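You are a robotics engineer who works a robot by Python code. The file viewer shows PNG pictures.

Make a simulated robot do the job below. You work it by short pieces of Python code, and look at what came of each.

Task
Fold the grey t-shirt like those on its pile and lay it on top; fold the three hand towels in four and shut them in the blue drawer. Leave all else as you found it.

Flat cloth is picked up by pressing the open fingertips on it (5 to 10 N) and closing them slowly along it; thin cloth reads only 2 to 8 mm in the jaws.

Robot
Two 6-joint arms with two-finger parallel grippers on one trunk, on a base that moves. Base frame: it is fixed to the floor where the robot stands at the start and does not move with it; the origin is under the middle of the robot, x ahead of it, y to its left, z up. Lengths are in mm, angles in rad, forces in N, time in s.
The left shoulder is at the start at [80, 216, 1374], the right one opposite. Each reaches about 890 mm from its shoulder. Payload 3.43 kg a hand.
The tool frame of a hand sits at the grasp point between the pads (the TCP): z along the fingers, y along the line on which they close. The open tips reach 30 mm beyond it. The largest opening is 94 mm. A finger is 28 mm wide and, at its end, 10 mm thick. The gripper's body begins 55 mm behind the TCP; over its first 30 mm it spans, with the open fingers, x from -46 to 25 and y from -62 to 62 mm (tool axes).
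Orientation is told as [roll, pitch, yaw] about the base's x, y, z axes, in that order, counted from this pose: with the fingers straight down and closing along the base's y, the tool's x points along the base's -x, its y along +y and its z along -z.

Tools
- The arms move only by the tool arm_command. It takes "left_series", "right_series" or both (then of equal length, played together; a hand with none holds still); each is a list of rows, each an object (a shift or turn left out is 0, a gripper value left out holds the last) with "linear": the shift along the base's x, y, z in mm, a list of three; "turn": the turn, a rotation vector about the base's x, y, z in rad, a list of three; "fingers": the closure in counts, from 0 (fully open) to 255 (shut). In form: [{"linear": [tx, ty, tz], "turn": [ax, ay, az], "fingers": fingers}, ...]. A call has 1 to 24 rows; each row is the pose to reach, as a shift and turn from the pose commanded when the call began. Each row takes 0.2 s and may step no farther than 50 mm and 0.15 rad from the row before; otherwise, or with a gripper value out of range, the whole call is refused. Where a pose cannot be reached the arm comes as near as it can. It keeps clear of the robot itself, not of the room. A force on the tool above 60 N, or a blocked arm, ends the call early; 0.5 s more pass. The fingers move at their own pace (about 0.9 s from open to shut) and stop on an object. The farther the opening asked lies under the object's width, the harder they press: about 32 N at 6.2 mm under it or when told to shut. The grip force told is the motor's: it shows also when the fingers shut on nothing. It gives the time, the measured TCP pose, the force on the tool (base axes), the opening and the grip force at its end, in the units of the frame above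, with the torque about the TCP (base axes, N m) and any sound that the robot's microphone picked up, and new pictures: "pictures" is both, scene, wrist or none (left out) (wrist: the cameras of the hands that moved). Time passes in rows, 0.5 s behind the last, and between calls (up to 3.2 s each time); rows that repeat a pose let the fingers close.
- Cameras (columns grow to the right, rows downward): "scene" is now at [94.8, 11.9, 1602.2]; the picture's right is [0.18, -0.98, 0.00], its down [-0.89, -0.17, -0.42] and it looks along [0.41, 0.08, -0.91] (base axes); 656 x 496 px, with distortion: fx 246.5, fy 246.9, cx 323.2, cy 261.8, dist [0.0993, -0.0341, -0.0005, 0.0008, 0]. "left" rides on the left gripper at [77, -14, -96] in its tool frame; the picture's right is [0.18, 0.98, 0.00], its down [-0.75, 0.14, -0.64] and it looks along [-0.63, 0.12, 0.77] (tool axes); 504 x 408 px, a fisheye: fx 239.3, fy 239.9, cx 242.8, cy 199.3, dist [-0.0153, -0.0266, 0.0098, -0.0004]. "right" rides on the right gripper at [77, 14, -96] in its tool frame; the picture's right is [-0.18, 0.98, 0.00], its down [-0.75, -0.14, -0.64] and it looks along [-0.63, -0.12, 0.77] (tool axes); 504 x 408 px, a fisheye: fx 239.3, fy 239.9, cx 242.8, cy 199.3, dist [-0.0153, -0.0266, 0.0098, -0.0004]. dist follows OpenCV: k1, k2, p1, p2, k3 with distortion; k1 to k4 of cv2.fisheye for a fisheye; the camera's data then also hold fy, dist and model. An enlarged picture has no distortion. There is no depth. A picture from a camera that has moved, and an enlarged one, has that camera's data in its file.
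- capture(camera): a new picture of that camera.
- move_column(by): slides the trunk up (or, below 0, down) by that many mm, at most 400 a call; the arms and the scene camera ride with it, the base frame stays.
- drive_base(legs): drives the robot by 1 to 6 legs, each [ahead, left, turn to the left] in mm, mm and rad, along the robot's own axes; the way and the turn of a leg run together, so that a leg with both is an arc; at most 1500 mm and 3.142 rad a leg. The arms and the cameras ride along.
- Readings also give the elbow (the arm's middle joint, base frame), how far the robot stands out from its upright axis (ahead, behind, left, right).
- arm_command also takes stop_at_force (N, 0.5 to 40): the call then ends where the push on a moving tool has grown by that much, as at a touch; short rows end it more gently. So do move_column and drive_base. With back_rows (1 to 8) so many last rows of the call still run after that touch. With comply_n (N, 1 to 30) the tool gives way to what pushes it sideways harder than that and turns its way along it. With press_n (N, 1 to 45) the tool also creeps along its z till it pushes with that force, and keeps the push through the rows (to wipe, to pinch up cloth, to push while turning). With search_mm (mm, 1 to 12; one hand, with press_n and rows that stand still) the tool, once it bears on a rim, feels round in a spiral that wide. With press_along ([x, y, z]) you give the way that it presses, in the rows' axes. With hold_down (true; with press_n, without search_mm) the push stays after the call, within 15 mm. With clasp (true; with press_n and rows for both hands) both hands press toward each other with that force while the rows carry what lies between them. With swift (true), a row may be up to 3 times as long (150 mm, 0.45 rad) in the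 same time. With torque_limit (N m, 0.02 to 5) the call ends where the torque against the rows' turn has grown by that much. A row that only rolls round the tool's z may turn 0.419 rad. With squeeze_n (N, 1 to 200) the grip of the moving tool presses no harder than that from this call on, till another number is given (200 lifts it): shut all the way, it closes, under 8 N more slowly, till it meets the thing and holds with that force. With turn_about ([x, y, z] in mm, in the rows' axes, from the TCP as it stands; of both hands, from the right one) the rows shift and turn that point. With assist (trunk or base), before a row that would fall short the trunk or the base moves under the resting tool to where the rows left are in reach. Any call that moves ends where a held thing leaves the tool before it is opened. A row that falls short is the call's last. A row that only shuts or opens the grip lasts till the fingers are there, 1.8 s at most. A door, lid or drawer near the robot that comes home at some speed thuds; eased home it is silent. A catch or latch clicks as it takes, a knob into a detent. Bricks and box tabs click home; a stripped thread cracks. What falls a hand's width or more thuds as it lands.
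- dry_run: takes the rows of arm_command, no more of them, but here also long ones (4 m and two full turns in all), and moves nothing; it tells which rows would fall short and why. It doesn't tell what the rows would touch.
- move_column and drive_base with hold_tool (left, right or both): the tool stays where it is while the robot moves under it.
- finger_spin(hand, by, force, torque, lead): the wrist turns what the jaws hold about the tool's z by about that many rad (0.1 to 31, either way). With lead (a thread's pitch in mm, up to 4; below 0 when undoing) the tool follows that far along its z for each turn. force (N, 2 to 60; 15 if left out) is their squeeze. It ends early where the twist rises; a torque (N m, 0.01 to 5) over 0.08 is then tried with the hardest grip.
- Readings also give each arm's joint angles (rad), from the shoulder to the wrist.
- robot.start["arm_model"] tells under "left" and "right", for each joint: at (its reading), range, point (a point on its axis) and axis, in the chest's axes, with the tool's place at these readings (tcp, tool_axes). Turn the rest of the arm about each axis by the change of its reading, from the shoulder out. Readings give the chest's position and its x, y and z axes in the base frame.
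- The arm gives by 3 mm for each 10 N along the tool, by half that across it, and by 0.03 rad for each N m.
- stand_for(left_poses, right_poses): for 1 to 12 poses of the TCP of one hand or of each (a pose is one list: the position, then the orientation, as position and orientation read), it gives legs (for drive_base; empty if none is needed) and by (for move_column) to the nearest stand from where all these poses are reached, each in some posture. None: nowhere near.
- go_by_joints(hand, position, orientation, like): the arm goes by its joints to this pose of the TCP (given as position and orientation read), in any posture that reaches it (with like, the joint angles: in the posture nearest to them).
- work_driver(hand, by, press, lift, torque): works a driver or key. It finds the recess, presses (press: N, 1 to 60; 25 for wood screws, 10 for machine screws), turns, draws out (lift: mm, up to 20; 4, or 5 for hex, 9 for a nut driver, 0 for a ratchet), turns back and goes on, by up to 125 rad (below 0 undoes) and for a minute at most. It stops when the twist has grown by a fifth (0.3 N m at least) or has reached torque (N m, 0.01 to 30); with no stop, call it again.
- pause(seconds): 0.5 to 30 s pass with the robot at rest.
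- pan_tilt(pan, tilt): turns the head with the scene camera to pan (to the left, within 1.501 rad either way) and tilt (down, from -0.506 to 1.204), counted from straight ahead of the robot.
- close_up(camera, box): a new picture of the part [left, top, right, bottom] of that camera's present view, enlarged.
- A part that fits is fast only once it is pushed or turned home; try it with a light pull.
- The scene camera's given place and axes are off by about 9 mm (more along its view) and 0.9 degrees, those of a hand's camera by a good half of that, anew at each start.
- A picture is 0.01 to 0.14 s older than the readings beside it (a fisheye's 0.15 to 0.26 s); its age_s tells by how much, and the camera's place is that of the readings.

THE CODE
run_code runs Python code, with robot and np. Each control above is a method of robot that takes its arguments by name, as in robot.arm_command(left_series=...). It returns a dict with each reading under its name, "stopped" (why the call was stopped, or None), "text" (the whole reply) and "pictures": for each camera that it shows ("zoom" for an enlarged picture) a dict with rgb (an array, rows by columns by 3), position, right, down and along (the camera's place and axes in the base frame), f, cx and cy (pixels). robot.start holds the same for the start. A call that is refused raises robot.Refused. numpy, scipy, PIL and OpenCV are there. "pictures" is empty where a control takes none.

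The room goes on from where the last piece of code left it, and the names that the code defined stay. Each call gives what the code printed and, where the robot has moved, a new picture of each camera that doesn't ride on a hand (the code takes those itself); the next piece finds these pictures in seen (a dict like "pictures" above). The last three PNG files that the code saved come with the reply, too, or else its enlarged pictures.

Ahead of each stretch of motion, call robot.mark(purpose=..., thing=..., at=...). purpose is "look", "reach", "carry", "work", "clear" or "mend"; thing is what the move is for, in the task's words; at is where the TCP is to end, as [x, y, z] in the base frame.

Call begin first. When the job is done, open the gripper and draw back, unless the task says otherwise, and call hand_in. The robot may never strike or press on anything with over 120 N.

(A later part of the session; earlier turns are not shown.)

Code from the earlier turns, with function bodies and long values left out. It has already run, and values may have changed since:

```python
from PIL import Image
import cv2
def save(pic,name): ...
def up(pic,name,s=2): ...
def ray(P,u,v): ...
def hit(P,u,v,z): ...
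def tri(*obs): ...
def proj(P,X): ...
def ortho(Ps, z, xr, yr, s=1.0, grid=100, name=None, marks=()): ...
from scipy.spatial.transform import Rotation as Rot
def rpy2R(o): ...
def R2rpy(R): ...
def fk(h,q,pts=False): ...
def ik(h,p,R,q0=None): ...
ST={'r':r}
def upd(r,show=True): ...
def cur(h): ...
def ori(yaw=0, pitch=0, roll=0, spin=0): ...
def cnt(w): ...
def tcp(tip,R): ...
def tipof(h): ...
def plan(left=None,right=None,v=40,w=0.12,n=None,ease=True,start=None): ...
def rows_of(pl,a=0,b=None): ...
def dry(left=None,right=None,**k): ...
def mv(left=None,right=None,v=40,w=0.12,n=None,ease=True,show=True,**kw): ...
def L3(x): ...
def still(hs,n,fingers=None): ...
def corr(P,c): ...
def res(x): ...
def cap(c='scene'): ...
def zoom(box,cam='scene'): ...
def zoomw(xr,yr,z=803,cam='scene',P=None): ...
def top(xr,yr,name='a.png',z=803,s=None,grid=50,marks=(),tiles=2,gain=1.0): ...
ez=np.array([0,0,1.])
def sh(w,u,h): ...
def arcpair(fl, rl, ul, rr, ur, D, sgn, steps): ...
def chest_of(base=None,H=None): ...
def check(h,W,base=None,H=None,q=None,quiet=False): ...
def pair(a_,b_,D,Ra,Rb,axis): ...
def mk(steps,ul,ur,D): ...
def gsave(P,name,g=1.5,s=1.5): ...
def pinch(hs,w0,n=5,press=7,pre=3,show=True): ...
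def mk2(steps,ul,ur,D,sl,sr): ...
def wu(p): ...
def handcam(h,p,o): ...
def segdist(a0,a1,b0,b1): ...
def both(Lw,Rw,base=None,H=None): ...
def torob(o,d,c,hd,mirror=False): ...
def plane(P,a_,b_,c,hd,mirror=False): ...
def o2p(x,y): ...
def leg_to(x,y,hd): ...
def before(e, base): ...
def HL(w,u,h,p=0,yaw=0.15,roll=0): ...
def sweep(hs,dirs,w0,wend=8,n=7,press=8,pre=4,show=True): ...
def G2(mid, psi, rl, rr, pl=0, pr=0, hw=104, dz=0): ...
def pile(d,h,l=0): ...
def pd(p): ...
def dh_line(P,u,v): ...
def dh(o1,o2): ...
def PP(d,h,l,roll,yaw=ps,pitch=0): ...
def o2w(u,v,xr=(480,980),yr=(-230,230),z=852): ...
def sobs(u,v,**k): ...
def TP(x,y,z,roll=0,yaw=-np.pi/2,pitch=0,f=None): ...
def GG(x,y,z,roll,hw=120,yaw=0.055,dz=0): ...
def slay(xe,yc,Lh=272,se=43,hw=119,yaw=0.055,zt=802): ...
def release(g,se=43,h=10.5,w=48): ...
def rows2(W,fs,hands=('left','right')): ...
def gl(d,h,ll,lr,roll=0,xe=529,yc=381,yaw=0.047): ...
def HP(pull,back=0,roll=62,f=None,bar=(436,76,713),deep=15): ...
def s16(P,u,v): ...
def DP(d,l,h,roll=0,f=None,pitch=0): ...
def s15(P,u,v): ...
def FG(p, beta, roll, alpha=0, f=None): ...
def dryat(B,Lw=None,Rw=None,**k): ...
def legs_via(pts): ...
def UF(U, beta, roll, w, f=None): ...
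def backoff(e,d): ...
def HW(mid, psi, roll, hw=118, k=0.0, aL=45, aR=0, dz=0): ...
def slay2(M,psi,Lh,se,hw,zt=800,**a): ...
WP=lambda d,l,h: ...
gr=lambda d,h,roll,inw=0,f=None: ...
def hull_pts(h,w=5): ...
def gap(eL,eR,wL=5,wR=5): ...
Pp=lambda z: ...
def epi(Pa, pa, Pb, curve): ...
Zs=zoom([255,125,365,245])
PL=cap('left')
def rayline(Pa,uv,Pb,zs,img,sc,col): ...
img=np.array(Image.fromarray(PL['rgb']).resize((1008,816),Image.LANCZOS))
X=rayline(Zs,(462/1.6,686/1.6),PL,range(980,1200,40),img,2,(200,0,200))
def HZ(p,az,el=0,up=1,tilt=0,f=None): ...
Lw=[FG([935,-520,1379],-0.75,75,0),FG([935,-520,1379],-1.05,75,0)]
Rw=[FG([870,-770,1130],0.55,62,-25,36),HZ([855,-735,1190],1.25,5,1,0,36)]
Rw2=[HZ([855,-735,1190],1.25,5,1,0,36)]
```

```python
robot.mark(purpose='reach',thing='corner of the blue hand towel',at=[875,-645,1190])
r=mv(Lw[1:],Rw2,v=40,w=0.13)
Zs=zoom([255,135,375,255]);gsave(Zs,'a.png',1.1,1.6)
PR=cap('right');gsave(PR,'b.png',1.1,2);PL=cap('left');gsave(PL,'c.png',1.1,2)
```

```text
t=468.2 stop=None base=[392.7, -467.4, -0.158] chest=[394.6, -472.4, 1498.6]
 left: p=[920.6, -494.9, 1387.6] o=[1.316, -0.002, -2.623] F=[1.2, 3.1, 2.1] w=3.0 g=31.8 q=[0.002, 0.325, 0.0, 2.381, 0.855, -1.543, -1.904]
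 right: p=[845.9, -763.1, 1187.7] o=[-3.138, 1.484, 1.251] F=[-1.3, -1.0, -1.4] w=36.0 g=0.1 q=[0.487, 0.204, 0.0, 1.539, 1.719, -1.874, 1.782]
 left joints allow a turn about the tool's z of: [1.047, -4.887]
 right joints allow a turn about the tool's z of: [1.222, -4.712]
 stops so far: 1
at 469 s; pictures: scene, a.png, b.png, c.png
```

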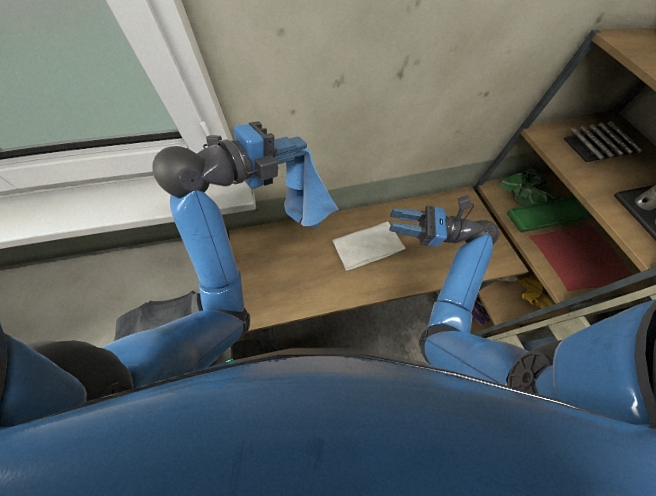

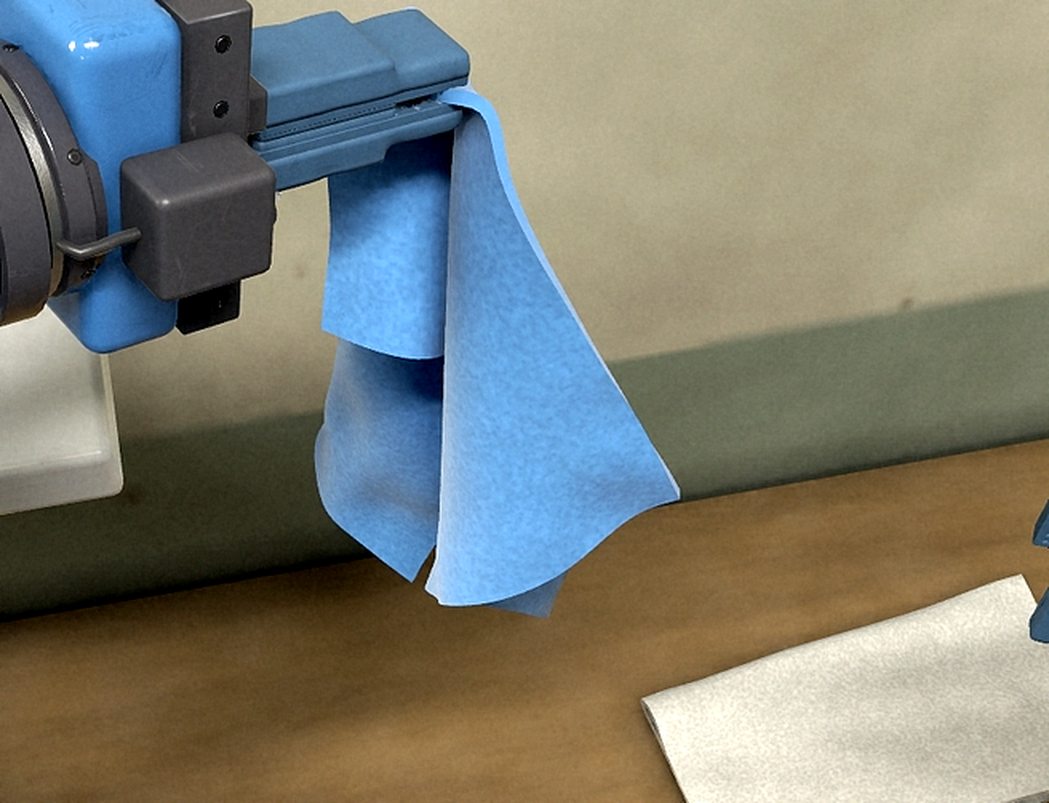

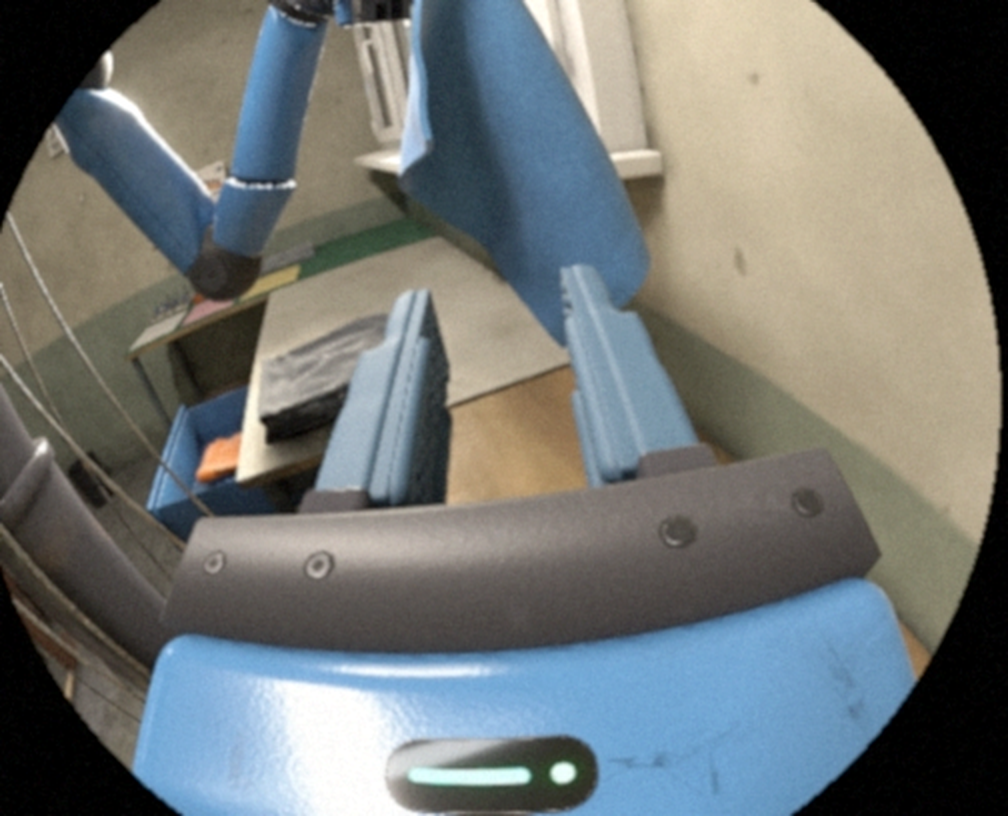

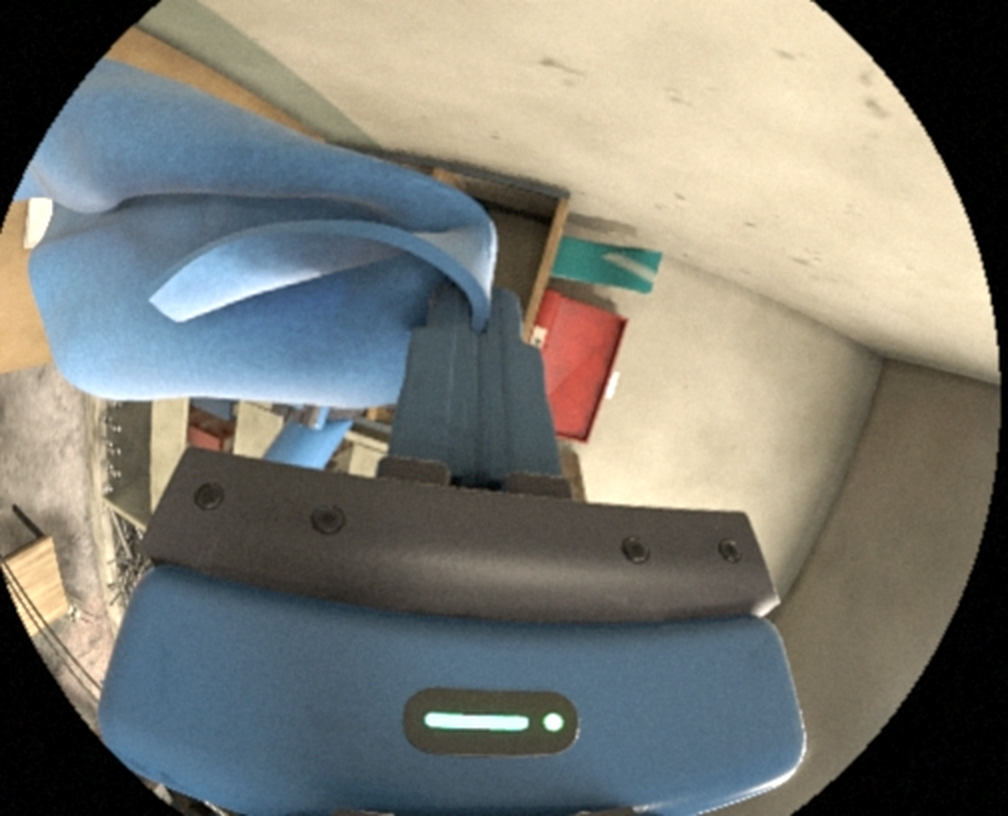

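```python
ZR=zoom([175,0,275,100],'right');gsave(ZR,'a.png',1.2,2)
print(tri(s16(Zs,680,497),(PR,430/2,148/2)))
print('R',tri(s16(Zs,322,330),(PL,152/2,298/2)))
```

```text
(array([ 871.2, -589.7, 1236.1]), [1.9, 1.9])
R (array([ 919.3, -470.3, 1294.5]), [0.3, 0.3])
at 469 s; pictures: a.png
```

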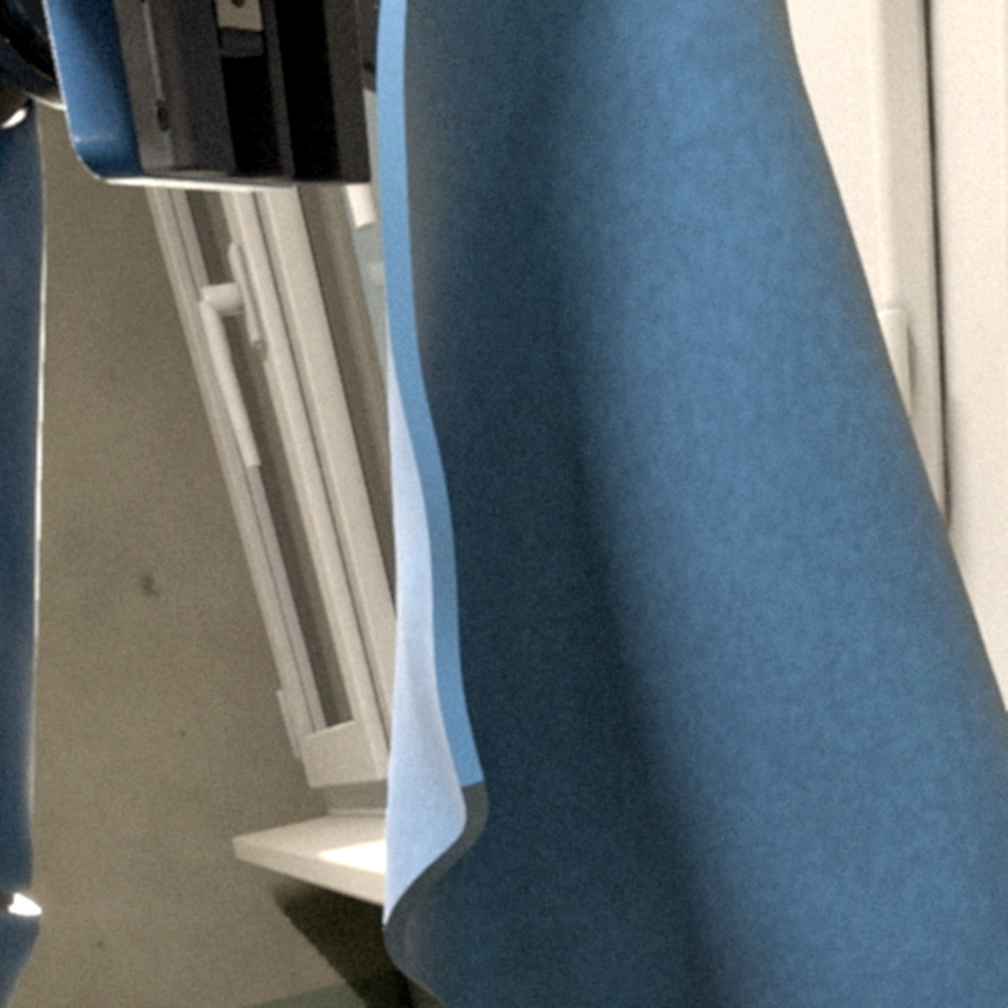

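```python
def epi2(Pa,pa,sa,Pb,curve,sb):
    C=np.array(curve,float);t=np.linspace(0,len(C)-1,300);C=np.c_[np.interp(t,range(len(C)),C[:,0]),np.interp(t,range(len(C)),C[:,1])]
    rs=[tri((Pa,pa[0]/sa,pa[1]/sa),(Pb,c[0]/sb,c[1]/sb)) for c in C];i=int(np.argmin([x[1][0] for x in rs]));return rs[i][0],rs[i][1][0],C[i].round()
Fc,_=tri(s16(Zs,679,494),(ZR,474/2,786/2));print(Fc,_)
up=[(474,786),(450,700),(443,560),(430,450),(402,330),(393,200),(392,0)]
dn=[(474,786),(476,820),(450,850),(410,890),(392,930)]
for p in [(660,455),(635,415),(600,360),(560,280)]: print('up',epi2(Zs,p,1.6,ZR,up,2))
for p in [(650,508),(620,528),(585,555),(540,585)]: print('dn',epi2(Zs,p,1.6,ZR,dn,2))
print(tipof('right'))
```

```text
[ 870.9 -589.  1240.1] [0.7, 0.7]
up (array([ 872.8, -581.3, 1261.9]), 0.1, array([447., 632.]))
up (array([ 877.2, -572.6, 1279.5]), 0.0, array([436., 504.]))
up (array([ 880.2, -560.5, 1305. ]), 0.1, array([401., 318.]))
up (array([ 888.8, -548.6, 1333.9]), 0.1, array([392.,  88.]))
dn (array([ 871.4, -578.5, 1234.8]), 0.0, array([476., 815.]))
dn (array([ 867.9, -566.8, 1229.9]), 0.0, array([453., 846.]))
dn (array([ 861.9, -552.7, 1224.4]), 0.0, array([420., 880.]))
dn (array([ 857.1, -535. , 1216.3]), 0.0, array([396., 921.]))
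[ 855.398 -734.762 1190.301]
at 469 s; pictures: none, as the robot has not moved
```

```python
G2=HZ([871.5,-564,1249],1.42,14,1,0,36)
for tl in (-10,10):
    print(tl,HZ([0,0,0],1.42,14,1,tl)[1][:,1].round(2))
G2=HZ([871.5,-564,1249],1.42,14,1,8 if abs(HZ([0,0,0],1.42,14,1,8)[1][:,1]@np.array([.98,.055,-.17]))>abs(HZ([0,0,0],1.42,14,1,-8)[1][:,1]@np.array([.98,.055,-.17])) else -8,36)
W=[backoff(G2,70),backoff(G2,30),G2]
check('right',W);t=dry(None,W)
if 'every row' in t:
    robot.mark(purpose='reach',thing='corner of the blue hand towel',at=L3(G2[0]))
    r=mv(None,W,v=26)
    Zs=zoom([270,160,370,240]);gsave(Zs,'a.png',1.1,1.6)
    ZR=zoom([170,70,330,230],'right');gsave(ZR,'b.png',1.2,2)
```

```text
-10 [ 0.97 -0.19  0.17]
10 [ 0.98 -0.11 -0.17]
right [856.9, -659.9, 1224.8] err 0.0 [ 0.23  0.18  0.    1.59  1.86 -1.75  1.97] elbow [ 532. -736. 1149.] wrist [ 827. -857. 1175.]
right [862.8, -621.6, 1234.5] err 0.0 [ 0.14  0.16  0.    1.65  1.84 -1.65  1.98] elbow [ 529. -725. 1147.] wrist [ 833. -818. 1185.]
right [867.1, -592.8, 1241.7] err 0.0 [ 0.07  0.15  0.    1.68  1.83 -1.58  1.98] elbow [ 529. -718. 1146.] wrist [ 837. -789. 1192.]
7 rows: every row is in reach
t=470.9 stop=None base=[392.7, -467.4, -0.158] chest=[394.6, -472.3, 1498.6]
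 left: p=[920.9, -494.8, 1387.2] o=[1.316, -0.002, -2.621] F=[1.5, 2.9, 1.7] w=3.0 g=32.0 q=[0.002, 0.325, 0.0, 2.381, 0.855, -1.543, -1.906]
 right: p=[866.9, -592.8, 1241.9] o=[-2.635, 1.286, 1.946] F=[-1.4, -1.5, -1.5] w=36.0 g=0.0 q=[0.065, 0.155, 0.0, 1.674, 1.831, -1.581, 1.981]
 right joints allow a turn about the tool's z of: [0.873, -4.887]
 stops so far: 1
at 471 s; pictures: scene, a.png, b.png
```

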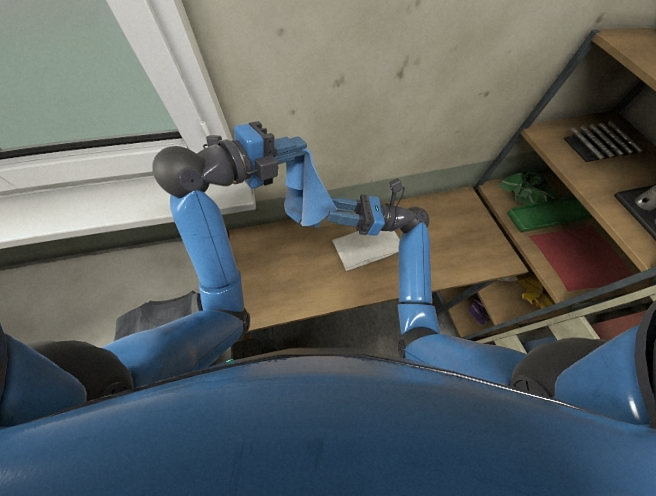

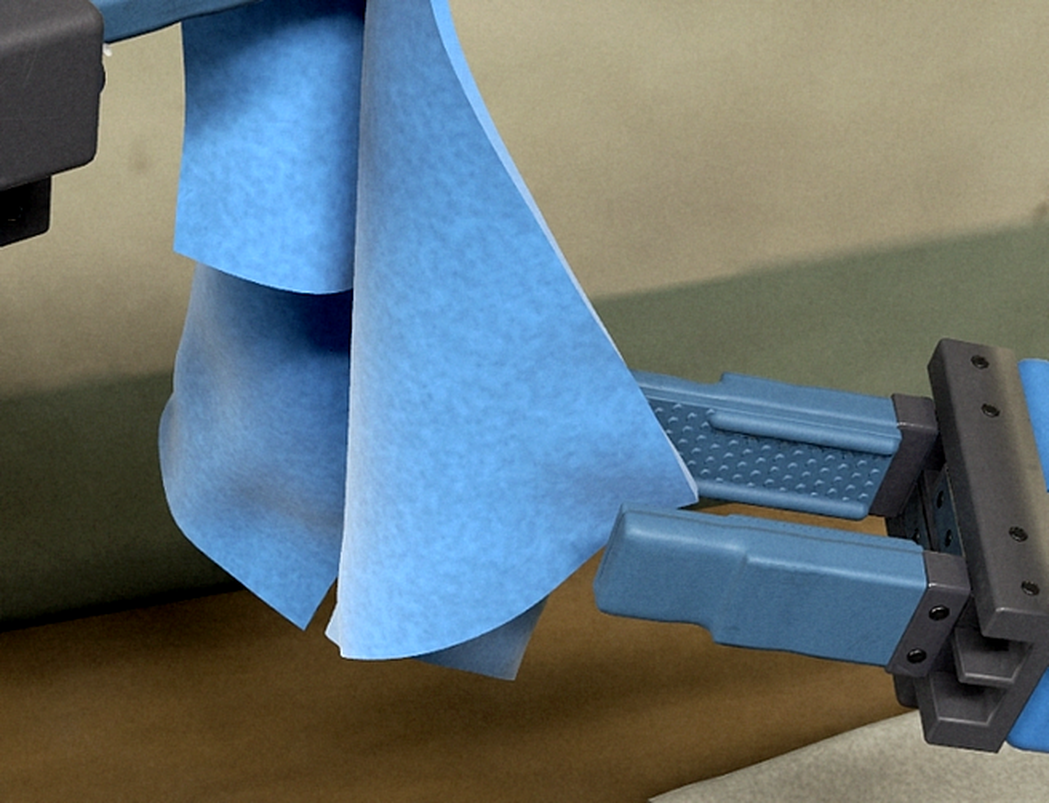

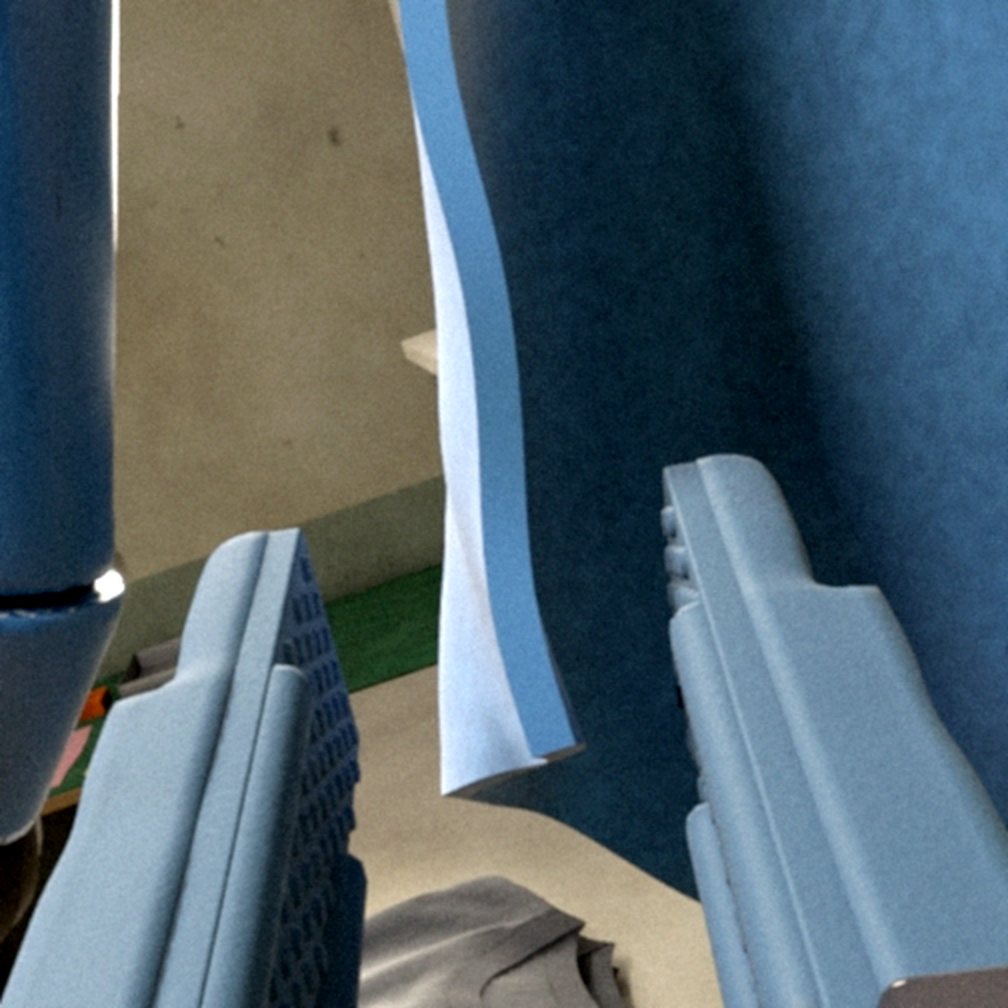

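```python
upd(robot.arm_command(**still(['right'],1,255)))
Rw=[FG([885,-620,1262],-0.15,8,-78),FG([897,-665,1268],-0.12,28,-45),FG([903,-685,1270],-0.1,40,-22),FG([905,-690,1270],-0.1,45,-8)]
Lw=[FG([940,-510,1352],-0.6,62,0),FG([939,-517,1268],-0.2,45,8),FG([931,-560,1185],-0.1,28,34),FG([925,-600,1141],-0.1,15,55)]
both(Lw,Rw);print([gap(a,b) for a,b in zip(Lw,Rw)]);t=dry(Lw,Rw)
w=ST['r']['right_gripper_width']
if 'every row' in t and 1.5<w<3.6:
    robot.mark(purpose='work',thing='blue hand towel',at=L3(Rw[-1][0]))
    r=mv(Lw,Rw,v=30,w=0.12)
    Zs=zoom([270,150,420,290]);gsave(Zs,'a.png',1.1,1.6)
    PR=cap('right');gsave(PR,'b.png',1.1,2);PL=cap('left');gsave(PL,'c.png',1.1,2)
```

```text
t=472.0 stop=None base=[392.7, -467.4, -0.158] chest=[394.5, -472.3, 1498.6]
 left: p=[920.8, -494.8, 1387.2] o=[1.316, -0.002, -2.621] F=[1.4, 2.8, 1.8] w=3.0 g=31.9 q=[0.002, 0.325, 0.0, 2.381, 0.855, -1.543, -1.906]
 right: p=[867.2, -592.9, 1241.6] o=[-2.635, 1.286, 1.946] F=[-0.7, -1.3, -0.8] w=3.0 g=32.0 q=[0.065, 0.157, 0.0, 1.672, 1.831, -1.581, 1.979]
 left_mean force: [1.41, 2.91, 1.82]
 right_mean force: [-0.82, -1.31, -0.95]
 right joints allow a turn about the tool's z of: [0.873, -4.887]
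 stops so far: 1
err 0.0 0.0 [-0.28  0.35  2.49  0.15 -1.76 -1.62] [ 0.19  0.31  1.85  1.49 -1.83  1.99] gap 267 elb z 1170 1165
err 0.0 0.0 [-0.42  0.33  2.34 -0.13 -1.87 -1.35] [ 0.17  0.38  2.15  0.99 -1.99  1.84] gap 233 elb z 1168 1176
err 0.0 0.0 [-0.25  0.25  2.11  0.43 -1.71 -1.21] [ 0.03  0.32  2.37  0.48 -1.98  1.7 ] gap 229 elb z 1157 1167
err 0.0 0.0 [-0.16  0.25  1.8   0.87 -1.54 -1.27] [-0.13  0.28  2.44  0.09 -1.93  1.65] gap 236 elb z 1157 1160
[123.0, 129.8, 124.0, 126.3]
20 rows: every row is in reach
t=476.5 stop=None base=[392.7, -467.4, -0.158] chest=[394.4, -472.3, 1498.6]
 left: p=[923.0, -575.0, 1158.2] o=[0.438, -0.918, -2.025] F=[-0.2, 0.6, 5.0] w=3.0 g=31.5 q=[-0.157, 0.248, 0.0, 1.806, 0.88, -1.541, -1.271]
 right: p=[883.6, -692.0, 1290.9] o=[0.792, 0.099, -1.572] F=[0.9, 0.7, -1.9] w=3.0 g=32.3 q=[-0.134, 0.276, 0.0, 2.442, 0.093, -1.922, 1.656]
 left joints allow a turn about the tool's z of: [1.745, -4.189]
 right joints allow a turn about the tool's z of: [1.222, -4.538]
 stops so far: 1
at 479 s; pictures: scene, a.png, b.png, c.png
```

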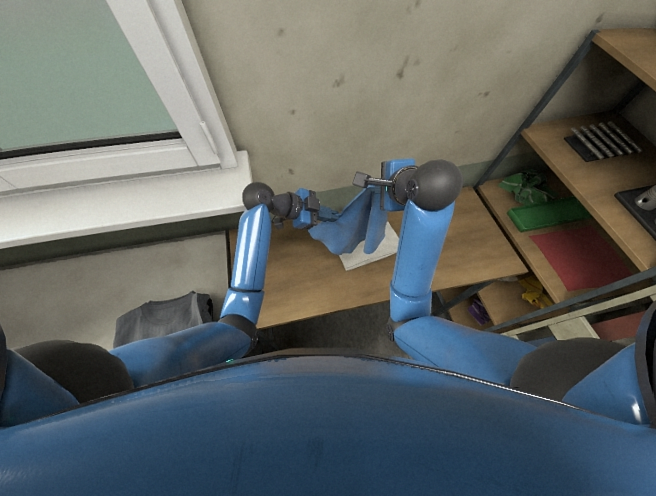

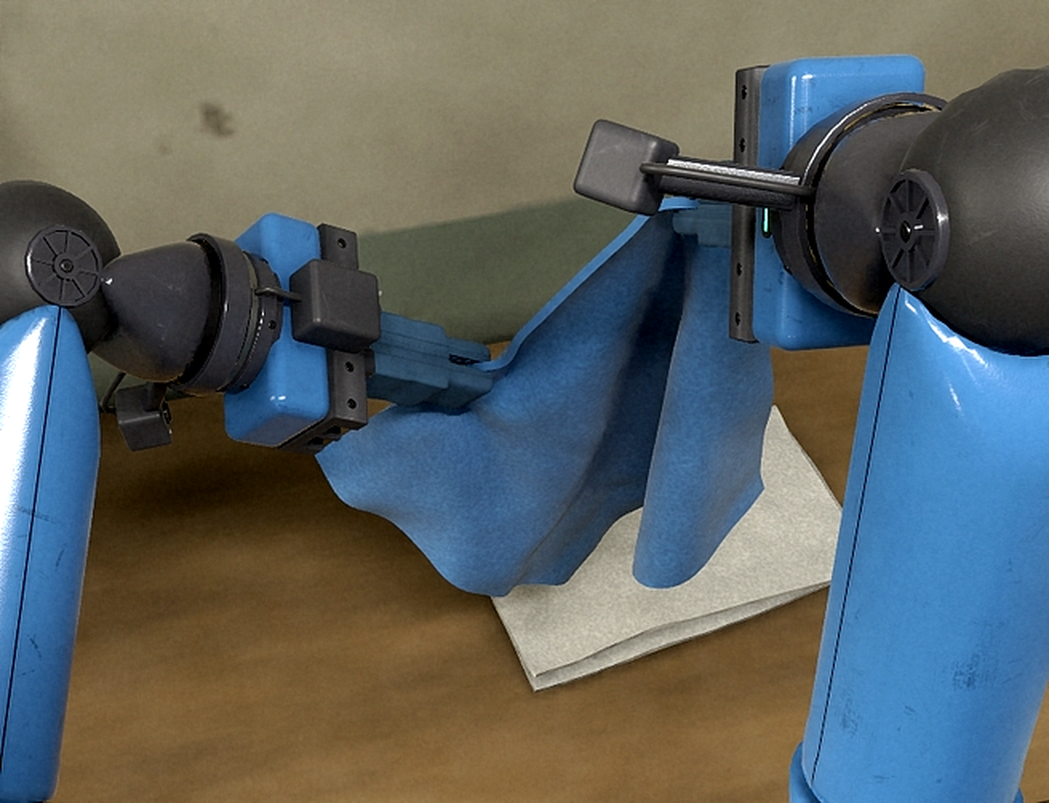

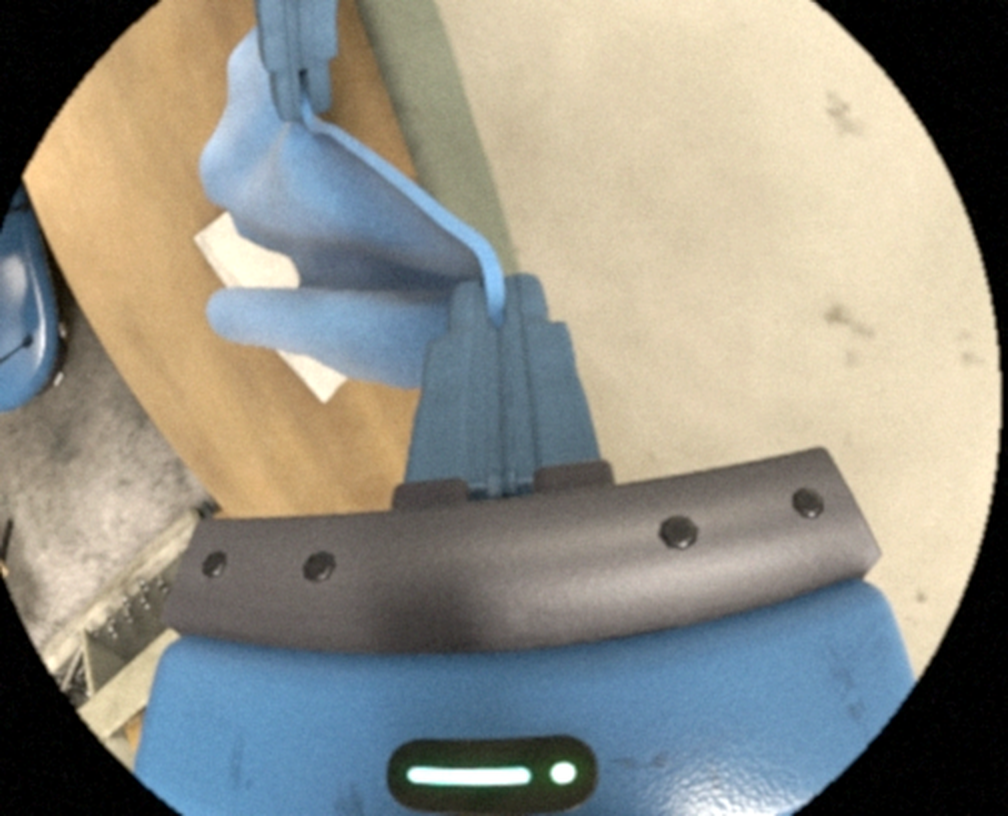

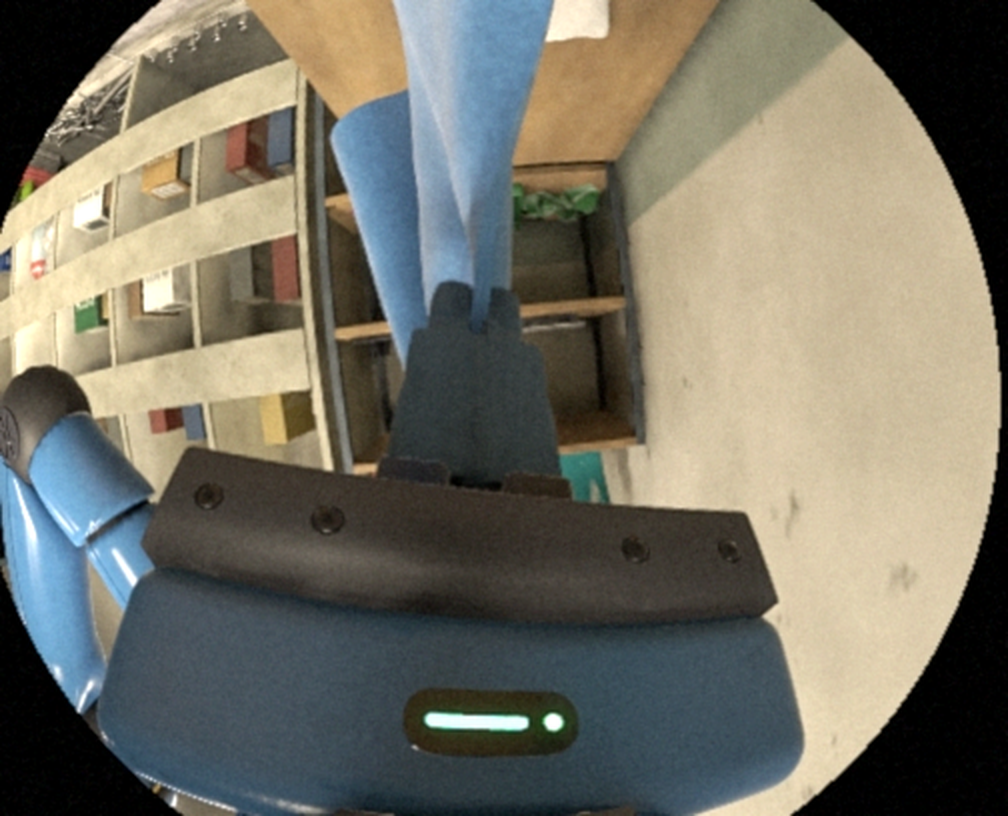

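```python
robot.mark(purpose='reach',thing='second corner of the blue hand towel',at=[915,-540,1070])
upd(robot.arm_command(**still(['left'],1,cnt(40))),False)
r=mv([FG([922,-565,1150],-0.1,15,55),FG([915,-500,1120],-0.1,12,62)],v=25)
Zs=zoom([270,150,420,290]);gsave(Zs,'a.png',1.1,1.6)
PR=cap('right');gsave(PR,'b.png',1.1,2);PL=cap('left');gsave(PL,'c.png',1.1,2)
```

```text
t=482.3 stop=None base=[392.7, -467.4, -0.158] chest=[394.4, -472.5, 1498.6]
 left: p=[914.2, -473.5, 1134.3] o=[0.426, -1.033, -2.047] F=[0.1, 1.4, 4.3] w=39.9 g=0.0 q=[0.112, 0.166, 0.0, 1.784, 1.096, -1.695, -1.45]
 right: p=[883.1, -692.0, 1291.5] o=[0.789, 0.092, -1.572] F=[1.4, -0.3, 0.0] w=3.0 g=31.8 q=[-0.138, 0.279, 0.0, 2.442, 0.086, -1.932, 1.651]
 left joints allow a turn about the tool's z of: [1.396, -4.363]
 stops so far: 1
at 485 s; pictures: scene, a.png, b.png, c.png
```

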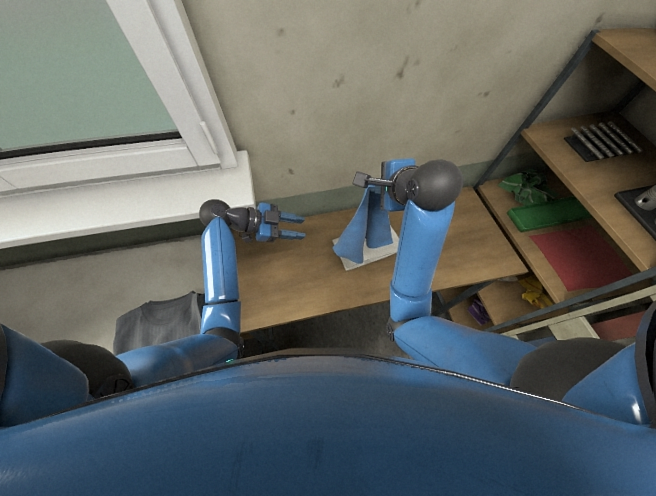

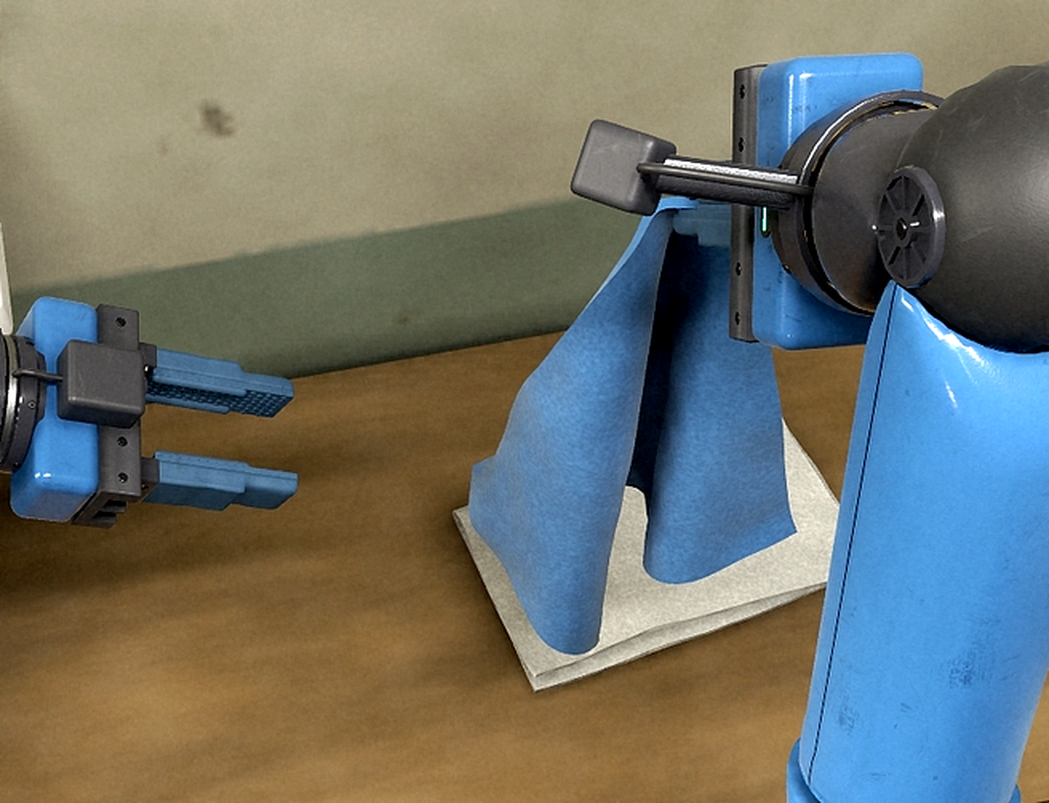

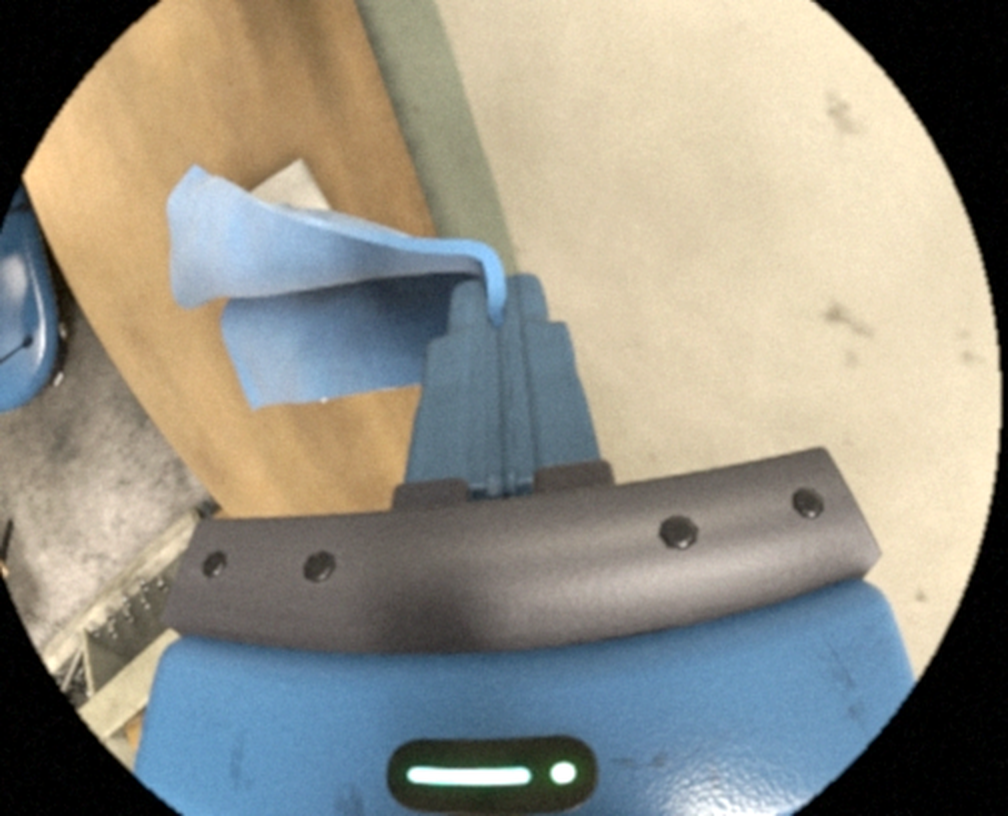

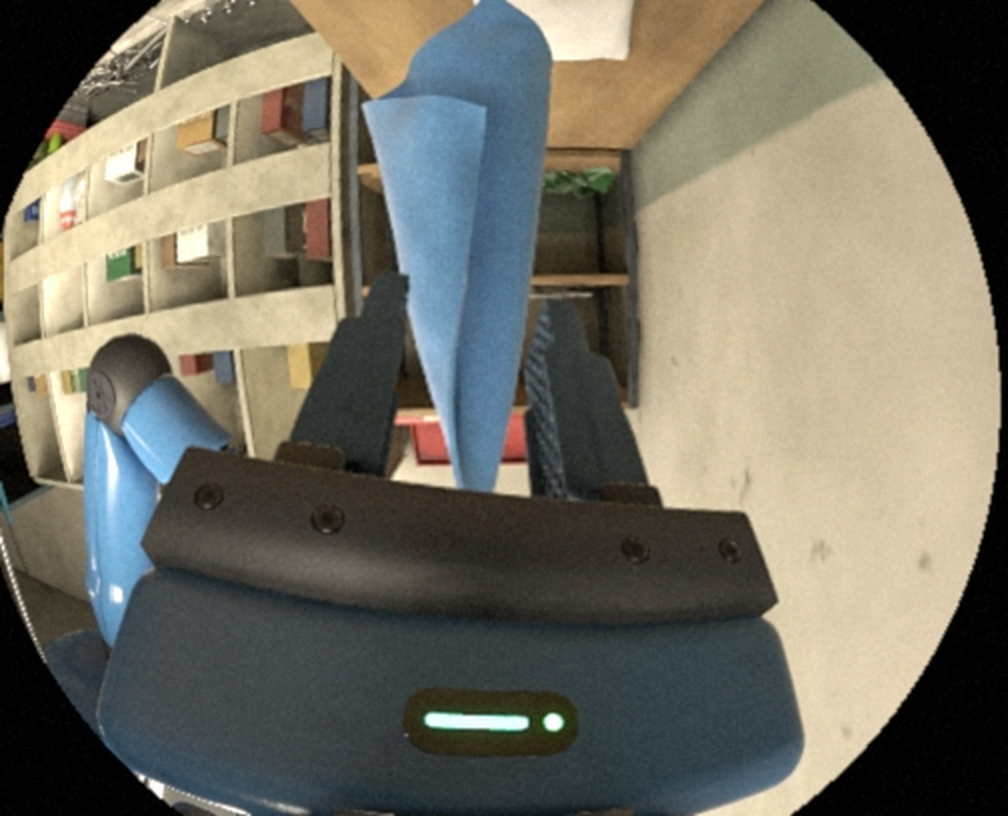

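```python
ZL=zoom([165,20,285,140],'left');gsave(ZL,'a.png',1.1,2)
ZR=zoom([70,65,150,145],'right');gsave(ZR,'b.png',1.1,2)
Zs2=zoom([325,205,380,265]);gsave(Zs2,'c.png',1.1,1.6)
print(tri(s16(Zs,472,466),(PR,194/2,166/2),(PL,486/2,106/2)))
print('L',tri(s16(Zs,796,531),(PR,253/2,408/2)))
```

```text
(array([ 916.8, -599.2, 1020. ]), [29.5, 31.1, 13.9])
L (array([ 844. , -758.9, 1077.9]), [2.0, 2.0])
at 490 s; pictures: a.png, b.png, c.png
```

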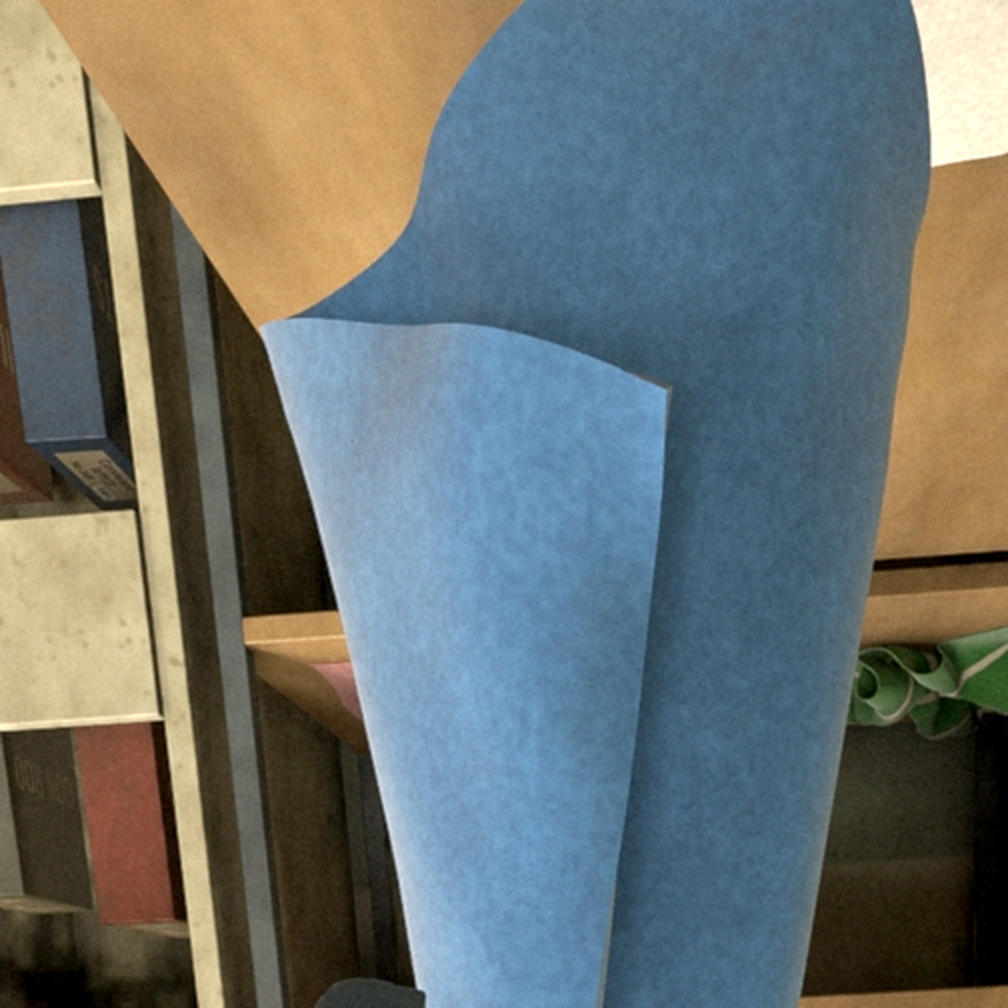

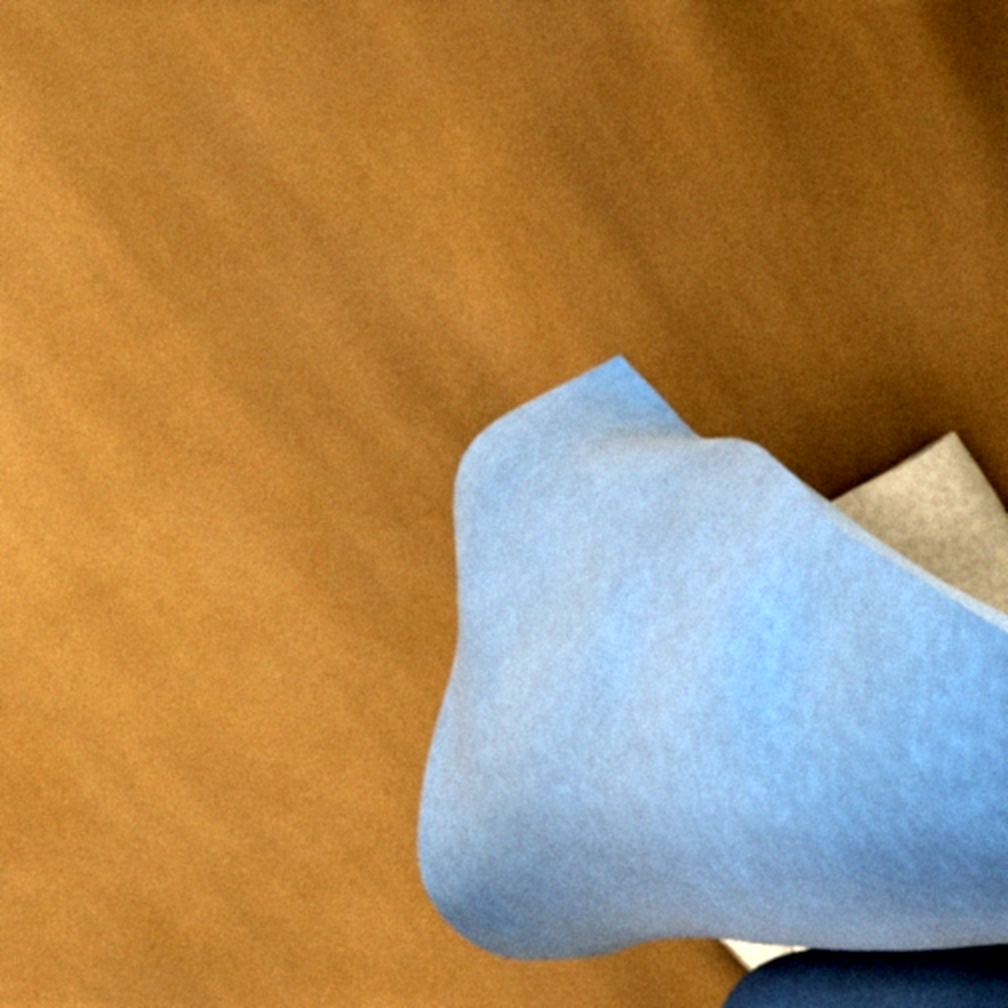

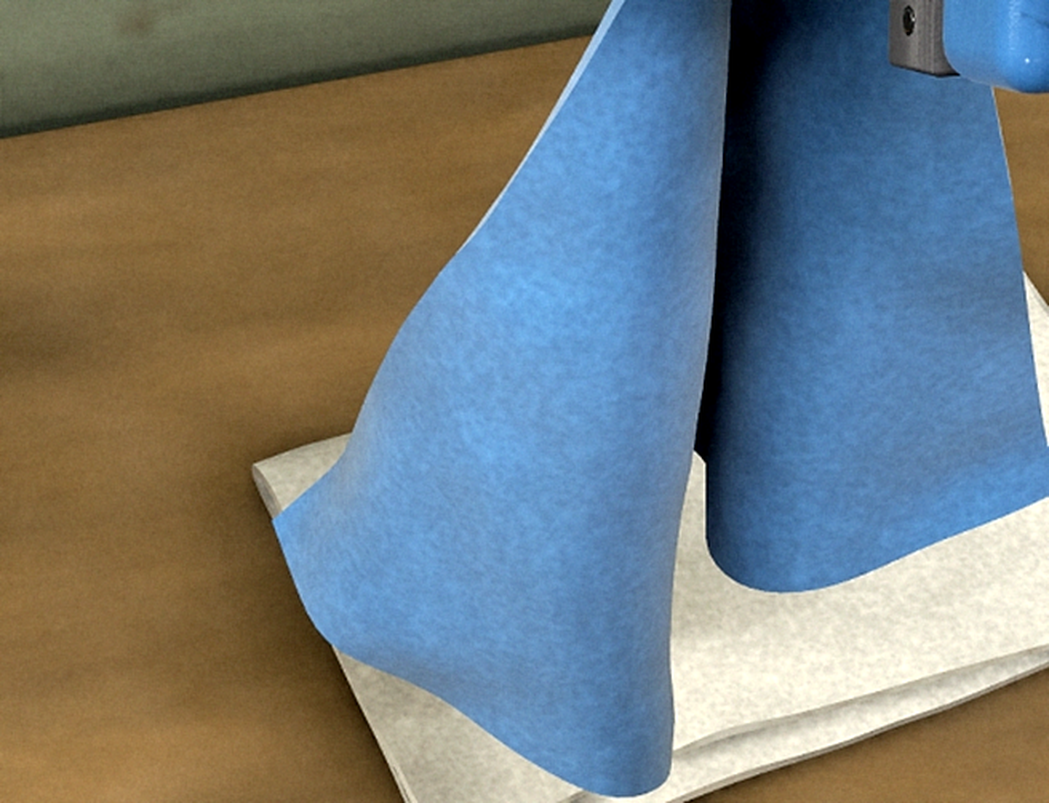

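```python
ZL=zoom([165,20,285,140],'left');gsave(ZL,'a.png',1.1,2)
ZR=zoom([70,65,150,145],'right');gsave(ZR,'b.png',1.1,2)
Zs2=zoom([325,205,380,265]);gsave(Zs2,'c.png',1.1,1.6)
```

```text
at 490 s; pictures: a.png, b.png, c.png
```

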